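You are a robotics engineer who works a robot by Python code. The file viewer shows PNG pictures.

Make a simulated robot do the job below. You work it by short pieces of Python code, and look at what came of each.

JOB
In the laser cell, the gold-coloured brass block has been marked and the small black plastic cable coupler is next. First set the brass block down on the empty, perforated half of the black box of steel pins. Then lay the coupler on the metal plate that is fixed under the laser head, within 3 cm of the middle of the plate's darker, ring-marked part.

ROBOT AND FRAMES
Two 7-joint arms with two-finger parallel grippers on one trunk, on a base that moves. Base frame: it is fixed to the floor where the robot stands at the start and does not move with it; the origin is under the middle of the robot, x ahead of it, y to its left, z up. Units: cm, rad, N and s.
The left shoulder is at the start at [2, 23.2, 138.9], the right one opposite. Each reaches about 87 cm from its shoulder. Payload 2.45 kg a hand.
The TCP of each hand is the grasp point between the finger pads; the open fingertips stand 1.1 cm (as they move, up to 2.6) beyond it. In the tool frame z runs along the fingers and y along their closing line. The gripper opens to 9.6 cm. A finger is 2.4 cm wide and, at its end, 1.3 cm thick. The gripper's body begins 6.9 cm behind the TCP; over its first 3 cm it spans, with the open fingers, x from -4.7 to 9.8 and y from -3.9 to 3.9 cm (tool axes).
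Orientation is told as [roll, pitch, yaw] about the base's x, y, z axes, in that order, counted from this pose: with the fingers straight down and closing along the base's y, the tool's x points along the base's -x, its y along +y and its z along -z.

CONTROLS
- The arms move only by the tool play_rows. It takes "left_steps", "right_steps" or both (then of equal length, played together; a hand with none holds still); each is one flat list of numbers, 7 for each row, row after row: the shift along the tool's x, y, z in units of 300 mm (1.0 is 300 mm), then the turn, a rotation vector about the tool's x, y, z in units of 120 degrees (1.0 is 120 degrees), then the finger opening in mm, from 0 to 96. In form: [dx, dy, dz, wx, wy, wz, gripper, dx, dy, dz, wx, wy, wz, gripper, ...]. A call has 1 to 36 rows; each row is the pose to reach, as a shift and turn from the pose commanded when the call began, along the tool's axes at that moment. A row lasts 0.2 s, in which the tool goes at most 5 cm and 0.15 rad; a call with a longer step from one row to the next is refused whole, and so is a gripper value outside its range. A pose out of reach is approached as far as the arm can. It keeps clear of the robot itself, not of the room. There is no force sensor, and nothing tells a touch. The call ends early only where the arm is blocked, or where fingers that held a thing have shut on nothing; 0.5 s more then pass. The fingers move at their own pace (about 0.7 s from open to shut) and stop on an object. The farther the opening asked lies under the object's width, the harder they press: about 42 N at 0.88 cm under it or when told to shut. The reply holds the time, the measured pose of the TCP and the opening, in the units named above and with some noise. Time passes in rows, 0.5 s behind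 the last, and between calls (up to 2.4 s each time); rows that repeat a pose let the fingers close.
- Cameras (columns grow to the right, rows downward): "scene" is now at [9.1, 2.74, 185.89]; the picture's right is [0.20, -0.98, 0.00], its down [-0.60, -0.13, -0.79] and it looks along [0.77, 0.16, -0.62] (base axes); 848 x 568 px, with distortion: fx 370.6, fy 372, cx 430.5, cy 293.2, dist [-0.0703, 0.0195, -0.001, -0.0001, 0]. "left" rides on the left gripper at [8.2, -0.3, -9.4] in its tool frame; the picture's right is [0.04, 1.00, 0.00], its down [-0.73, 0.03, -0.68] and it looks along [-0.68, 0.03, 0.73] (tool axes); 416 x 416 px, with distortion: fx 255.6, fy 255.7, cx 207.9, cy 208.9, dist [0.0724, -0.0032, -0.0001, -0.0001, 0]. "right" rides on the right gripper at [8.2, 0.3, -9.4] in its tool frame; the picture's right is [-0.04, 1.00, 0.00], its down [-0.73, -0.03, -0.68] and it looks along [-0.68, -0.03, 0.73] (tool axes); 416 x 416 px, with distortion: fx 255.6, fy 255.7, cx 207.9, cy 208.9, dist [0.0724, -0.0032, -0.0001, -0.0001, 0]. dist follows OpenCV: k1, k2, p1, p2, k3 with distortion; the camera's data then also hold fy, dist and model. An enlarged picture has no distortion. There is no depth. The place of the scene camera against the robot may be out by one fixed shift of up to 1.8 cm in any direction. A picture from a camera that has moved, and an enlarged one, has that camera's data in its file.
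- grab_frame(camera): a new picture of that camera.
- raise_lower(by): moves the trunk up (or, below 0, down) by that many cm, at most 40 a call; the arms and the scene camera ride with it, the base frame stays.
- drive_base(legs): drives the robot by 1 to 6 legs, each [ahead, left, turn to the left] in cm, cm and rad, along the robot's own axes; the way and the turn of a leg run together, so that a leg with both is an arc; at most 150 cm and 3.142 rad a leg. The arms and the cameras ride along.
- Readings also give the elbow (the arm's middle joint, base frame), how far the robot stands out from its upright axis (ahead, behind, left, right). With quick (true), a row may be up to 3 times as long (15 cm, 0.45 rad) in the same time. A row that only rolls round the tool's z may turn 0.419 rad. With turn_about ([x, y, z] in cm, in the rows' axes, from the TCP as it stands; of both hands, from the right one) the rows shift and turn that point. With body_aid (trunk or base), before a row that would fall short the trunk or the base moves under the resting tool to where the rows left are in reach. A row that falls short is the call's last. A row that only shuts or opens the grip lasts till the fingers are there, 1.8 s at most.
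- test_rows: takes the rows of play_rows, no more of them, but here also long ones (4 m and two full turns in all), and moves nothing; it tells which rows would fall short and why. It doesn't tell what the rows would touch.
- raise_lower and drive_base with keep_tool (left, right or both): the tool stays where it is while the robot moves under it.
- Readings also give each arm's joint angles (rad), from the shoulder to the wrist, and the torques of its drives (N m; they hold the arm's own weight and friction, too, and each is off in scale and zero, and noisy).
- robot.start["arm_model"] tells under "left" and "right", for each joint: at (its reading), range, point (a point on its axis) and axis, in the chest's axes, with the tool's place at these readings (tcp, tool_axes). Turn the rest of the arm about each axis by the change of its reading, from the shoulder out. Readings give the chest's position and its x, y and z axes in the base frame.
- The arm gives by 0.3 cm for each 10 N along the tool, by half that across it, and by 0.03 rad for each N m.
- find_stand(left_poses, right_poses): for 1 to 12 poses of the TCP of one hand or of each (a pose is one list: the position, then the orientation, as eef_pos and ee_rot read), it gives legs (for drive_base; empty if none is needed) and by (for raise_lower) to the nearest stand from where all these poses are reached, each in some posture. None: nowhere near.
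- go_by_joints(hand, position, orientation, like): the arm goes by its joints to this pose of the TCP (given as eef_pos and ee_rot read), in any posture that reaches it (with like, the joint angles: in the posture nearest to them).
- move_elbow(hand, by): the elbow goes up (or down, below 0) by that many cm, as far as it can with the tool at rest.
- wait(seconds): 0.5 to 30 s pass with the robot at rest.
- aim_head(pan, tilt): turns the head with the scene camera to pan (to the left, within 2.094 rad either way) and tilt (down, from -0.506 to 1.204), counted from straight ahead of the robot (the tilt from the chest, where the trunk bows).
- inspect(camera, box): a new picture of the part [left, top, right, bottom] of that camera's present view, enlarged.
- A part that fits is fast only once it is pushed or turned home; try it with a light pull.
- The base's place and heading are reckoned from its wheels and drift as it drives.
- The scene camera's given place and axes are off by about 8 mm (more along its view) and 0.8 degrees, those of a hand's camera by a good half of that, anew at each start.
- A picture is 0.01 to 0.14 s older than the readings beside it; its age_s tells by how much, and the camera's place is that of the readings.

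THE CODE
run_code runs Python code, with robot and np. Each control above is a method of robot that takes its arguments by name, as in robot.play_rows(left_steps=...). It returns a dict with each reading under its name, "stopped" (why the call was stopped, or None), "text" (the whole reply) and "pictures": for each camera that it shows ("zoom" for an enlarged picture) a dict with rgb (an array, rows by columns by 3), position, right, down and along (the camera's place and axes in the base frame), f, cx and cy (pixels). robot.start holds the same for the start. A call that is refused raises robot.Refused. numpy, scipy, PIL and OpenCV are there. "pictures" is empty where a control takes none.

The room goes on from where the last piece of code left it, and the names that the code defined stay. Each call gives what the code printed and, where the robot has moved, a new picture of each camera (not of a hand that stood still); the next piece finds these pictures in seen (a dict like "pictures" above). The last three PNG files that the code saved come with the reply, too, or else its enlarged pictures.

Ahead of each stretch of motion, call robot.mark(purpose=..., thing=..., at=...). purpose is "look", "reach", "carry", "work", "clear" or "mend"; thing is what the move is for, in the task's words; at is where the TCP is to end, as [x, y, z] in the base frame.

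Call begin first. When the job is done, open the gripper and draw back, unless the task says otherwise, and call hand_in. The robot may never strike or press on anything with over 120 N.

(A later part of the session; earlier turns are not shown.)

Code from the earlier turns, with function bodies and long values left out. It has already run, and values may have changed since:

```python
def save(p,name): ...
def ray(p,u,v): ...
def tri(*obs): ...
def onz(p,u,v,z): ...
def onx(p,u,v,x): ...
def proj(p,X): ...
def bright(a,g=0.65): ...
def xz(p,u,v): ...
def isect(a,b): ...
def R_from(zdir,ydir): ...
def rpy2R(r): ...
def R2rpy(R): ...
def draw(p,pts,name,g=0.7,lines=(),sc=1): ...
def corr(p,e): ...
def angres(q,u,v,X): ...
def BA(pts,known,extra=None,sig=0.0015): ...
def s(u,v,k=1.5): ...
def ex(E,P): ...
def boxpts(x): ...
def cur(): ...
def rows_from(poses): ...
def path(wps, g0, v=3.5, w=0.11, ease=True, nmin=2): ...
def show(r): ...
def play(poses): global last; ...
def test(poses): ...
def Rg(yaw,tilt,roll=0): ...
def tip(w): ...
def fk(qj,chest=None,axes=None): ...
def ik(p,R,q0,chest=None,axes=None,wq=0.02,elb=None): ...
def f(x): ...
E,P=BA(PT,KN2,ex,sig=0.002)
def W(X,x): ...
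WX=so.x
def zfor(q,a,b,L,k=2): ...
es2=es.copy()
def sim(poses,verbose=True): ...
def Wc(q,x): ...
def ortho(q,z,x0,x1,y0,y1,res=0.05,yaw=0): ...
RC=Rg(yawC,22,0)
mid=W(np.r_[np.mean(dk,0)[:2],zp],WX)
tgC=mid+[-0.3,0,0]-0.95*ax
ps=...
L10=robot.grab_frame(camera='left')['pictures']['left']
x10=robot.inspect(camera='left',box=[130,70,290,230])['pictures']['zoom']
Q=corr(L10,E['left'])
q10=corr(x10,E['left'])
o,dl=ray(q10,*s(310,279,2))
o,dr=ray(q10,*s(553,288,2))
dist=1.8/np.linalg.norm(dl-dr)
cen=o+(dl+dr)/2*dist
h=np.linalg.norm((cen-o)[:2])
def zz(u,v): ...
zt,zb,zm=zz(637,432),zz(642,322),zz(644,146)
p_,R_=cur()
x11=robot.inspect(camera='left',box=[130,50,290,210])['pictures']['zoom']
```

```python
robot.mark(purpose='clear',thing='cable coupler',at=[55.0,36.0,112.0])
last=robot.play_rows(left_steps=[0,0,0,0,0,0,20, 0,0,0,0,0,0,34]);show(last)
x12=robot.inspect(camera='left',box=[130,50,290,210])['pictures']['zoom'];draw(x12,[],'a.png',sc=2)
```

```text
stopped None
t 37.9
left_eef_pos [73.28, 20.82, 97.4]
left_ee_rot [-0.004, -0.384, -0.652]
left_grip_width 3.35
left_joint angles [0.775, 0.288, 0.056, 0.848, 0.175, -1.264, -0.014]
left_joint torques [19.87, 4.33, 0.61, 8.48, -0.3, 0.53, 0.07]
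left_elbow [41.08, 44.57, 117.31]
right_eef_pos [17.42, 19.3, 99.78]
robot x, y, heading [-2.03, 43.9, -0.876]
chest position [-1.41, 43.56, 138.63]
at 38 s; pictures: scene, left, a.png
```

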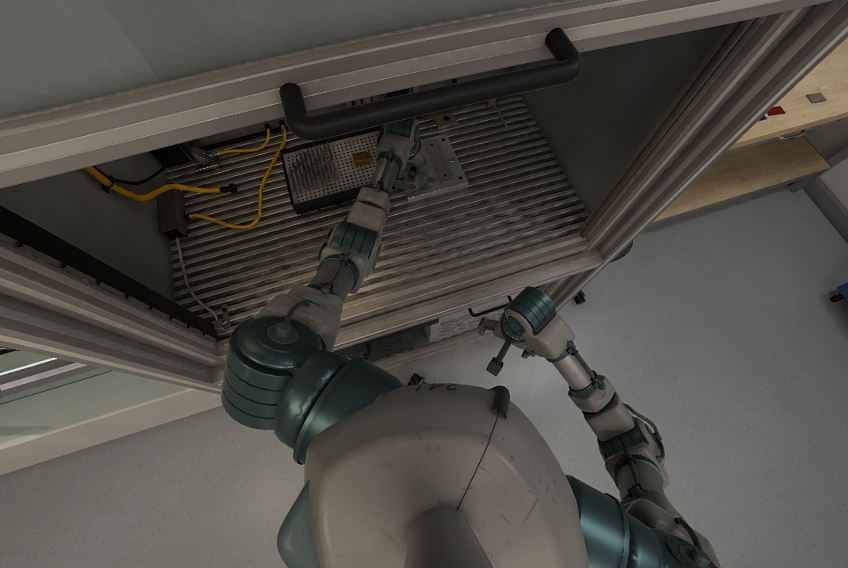

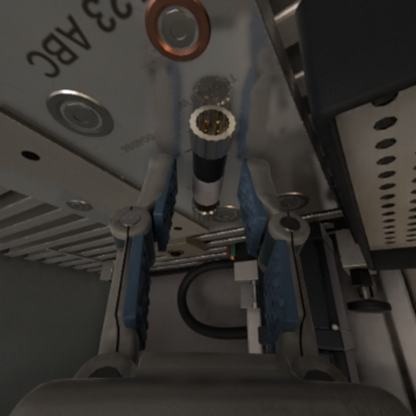

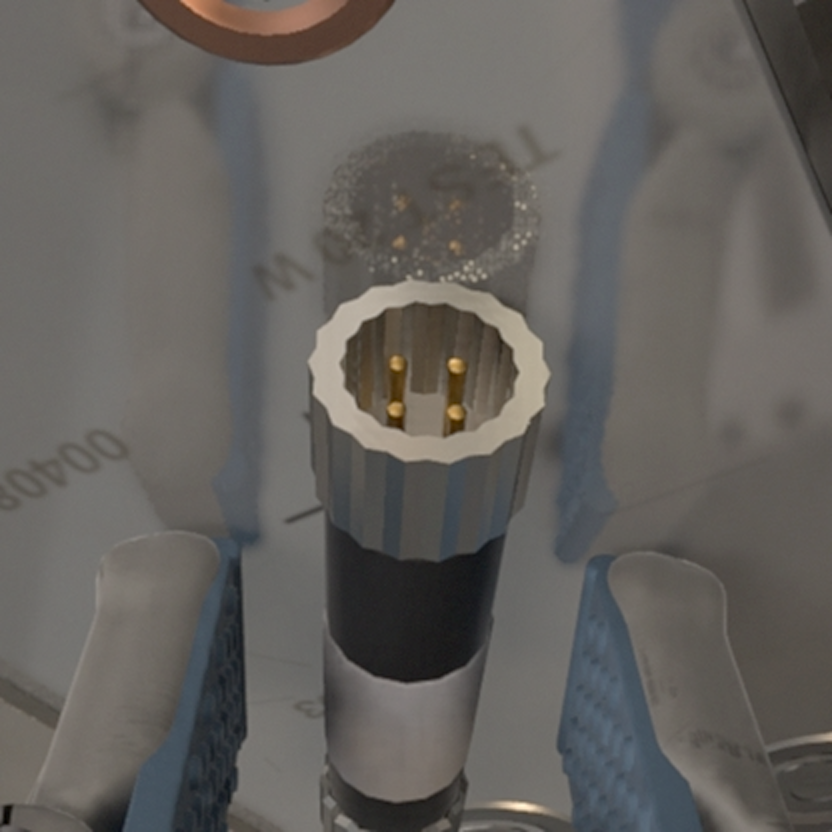

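```python
p_,R_=cur();end=np.array([55.,40.,107.])
ps=path([(p_+[-0.9,0.7,4.5],RC,36),([66,27,105.5],RC,80),(end,RC,96)],34,v=3.4)
sim(ps[-1:]);t_=robot.test_rows(left_steps=rows_from(ps))['text'];print(t_)
if t_.startswith('every'):
    robot.mark(purpose='clear',thing='cable coupler',at=[float(v) for v in end])
    play(ps)
    f1=robot.inspect(camera='scene',box=[270,105,480,245])['pictures']['zoom'];draw(f1,[],'a.png',g=0.75,sc=1.5)
    f2=robot.inspect(camera='left',box=[120,130,330,340])['pictures']['zoom'];draw(corr(f2,E['left']),[mid+[0,0,1.0]],'b.png',sc=2)
```

```text
0 [ 55.  40. 107.] q [ 0.09  0.27  0.39  2.19  0.3  -1.96  0.01] elb [ 28.58  59.31 106.37] wr [ 48.47  44.75 126.51] 0.0
every row is in reach
stopped None
t 40.8
left_eef_pos [54.77, 40.06, 107.16]
left_ee_rot [0.002, -0.386, -0.655]
left_grip_width 9.46
left_joint angles [0.07, 0.305, 0.356, 2.189, 0.323, -1.948, 0.061]
left_joint torques [8.4, 5.79, 2.14, 6.61, -0.24, 0.57, 0.04]
left_elbow [29.32, 60.56, 106.85]
right_eef_pos [17.41, 19.31, 99.79]
robot x, y, heading [-2.03, 43.9, -0.876]
chest position [-1.51, 43.78, 138.71]
at 41 s; pictures: scene, left, a.png, b.png
```

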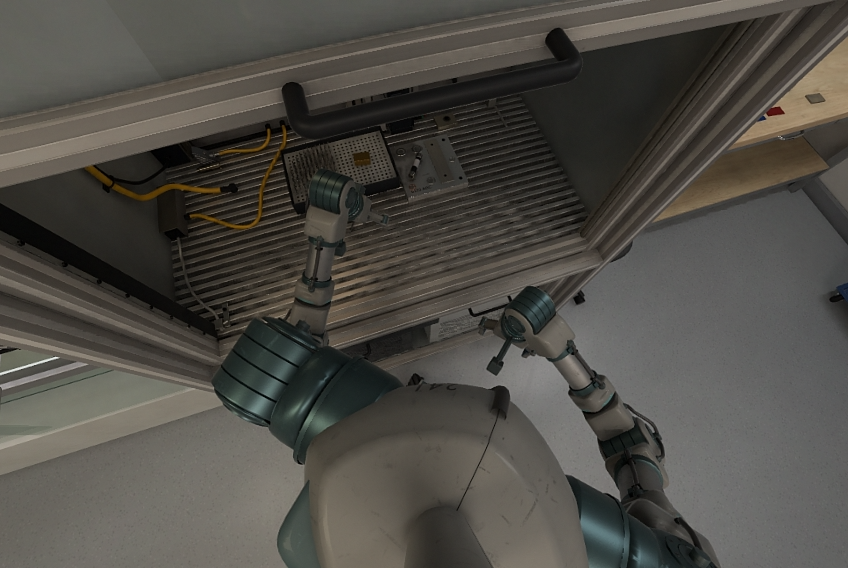

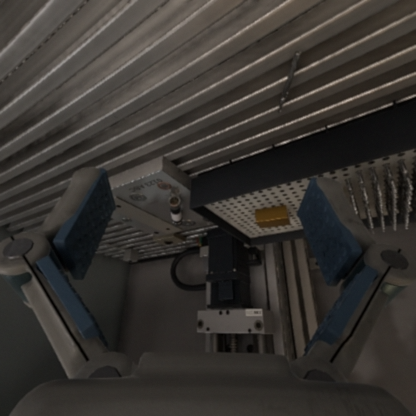

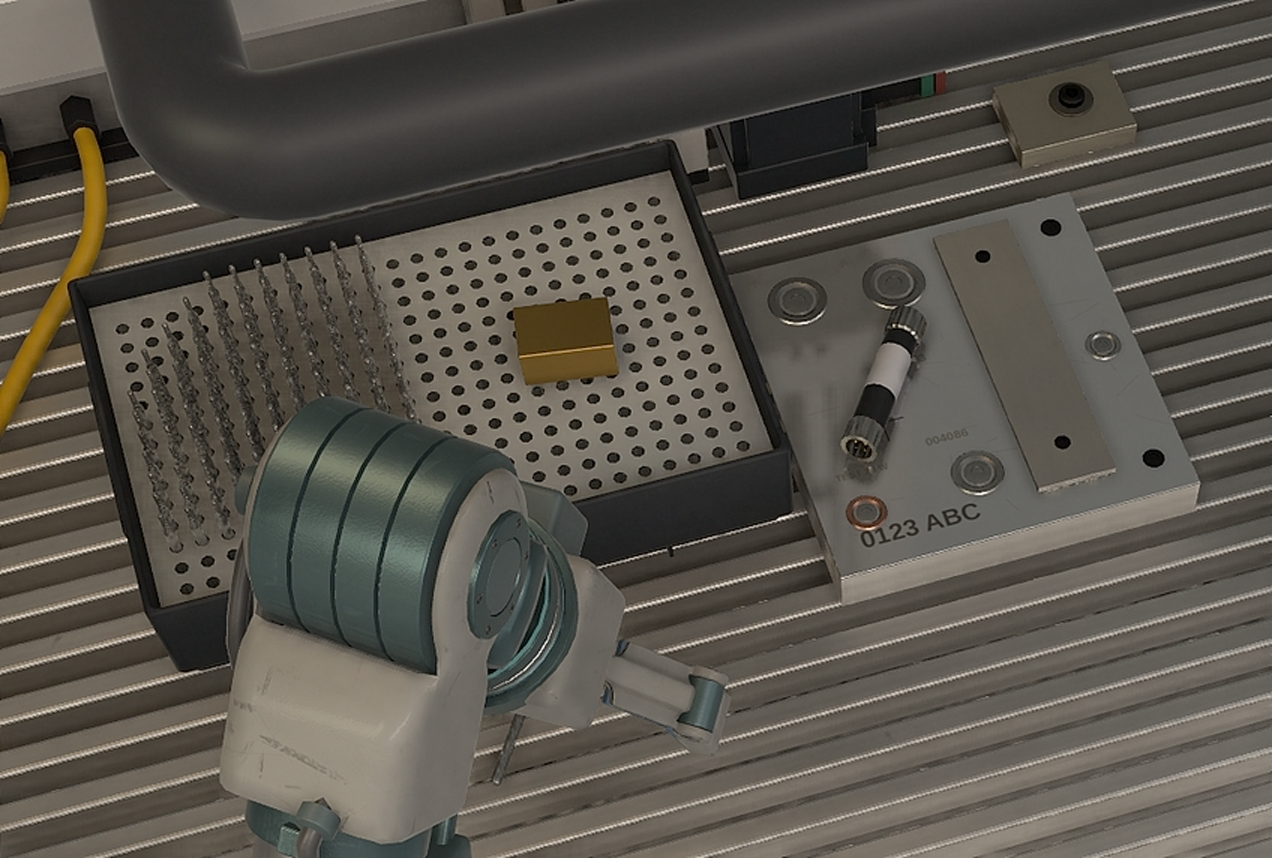

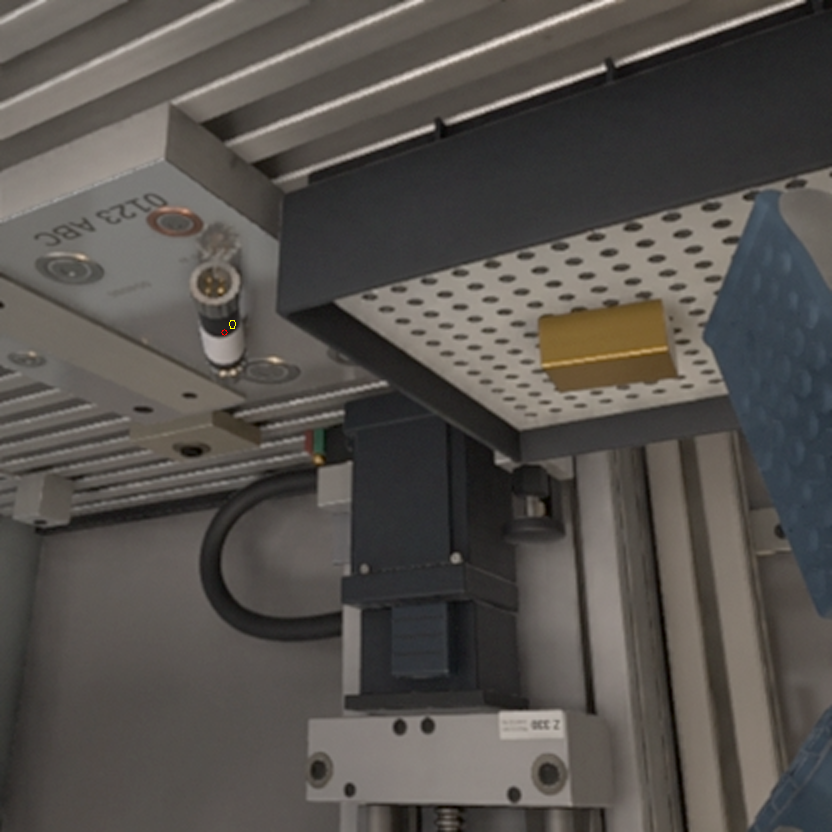

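```python
qf=corr(f1,es2)
rg=np.mean([onz(qf,*s(*uv),94.35) for uv in [(797,300),(893,283),(977,473),(866,513)]],0)
cc=(onz(qf,*s(858,446),95.25)+onz(qf,*s(911,307),96.15))/2
print(rg,cc,np.linalg.norm((cc-rg)[:2]))
```

```text
[74.44 19.19 94.35] [74.13 19.17 95.7 ] 0.31404210586544873
at 41 s; pictures: none, as the robot has not moved
```

Request:
hand_in()

```text
Handed in.
```

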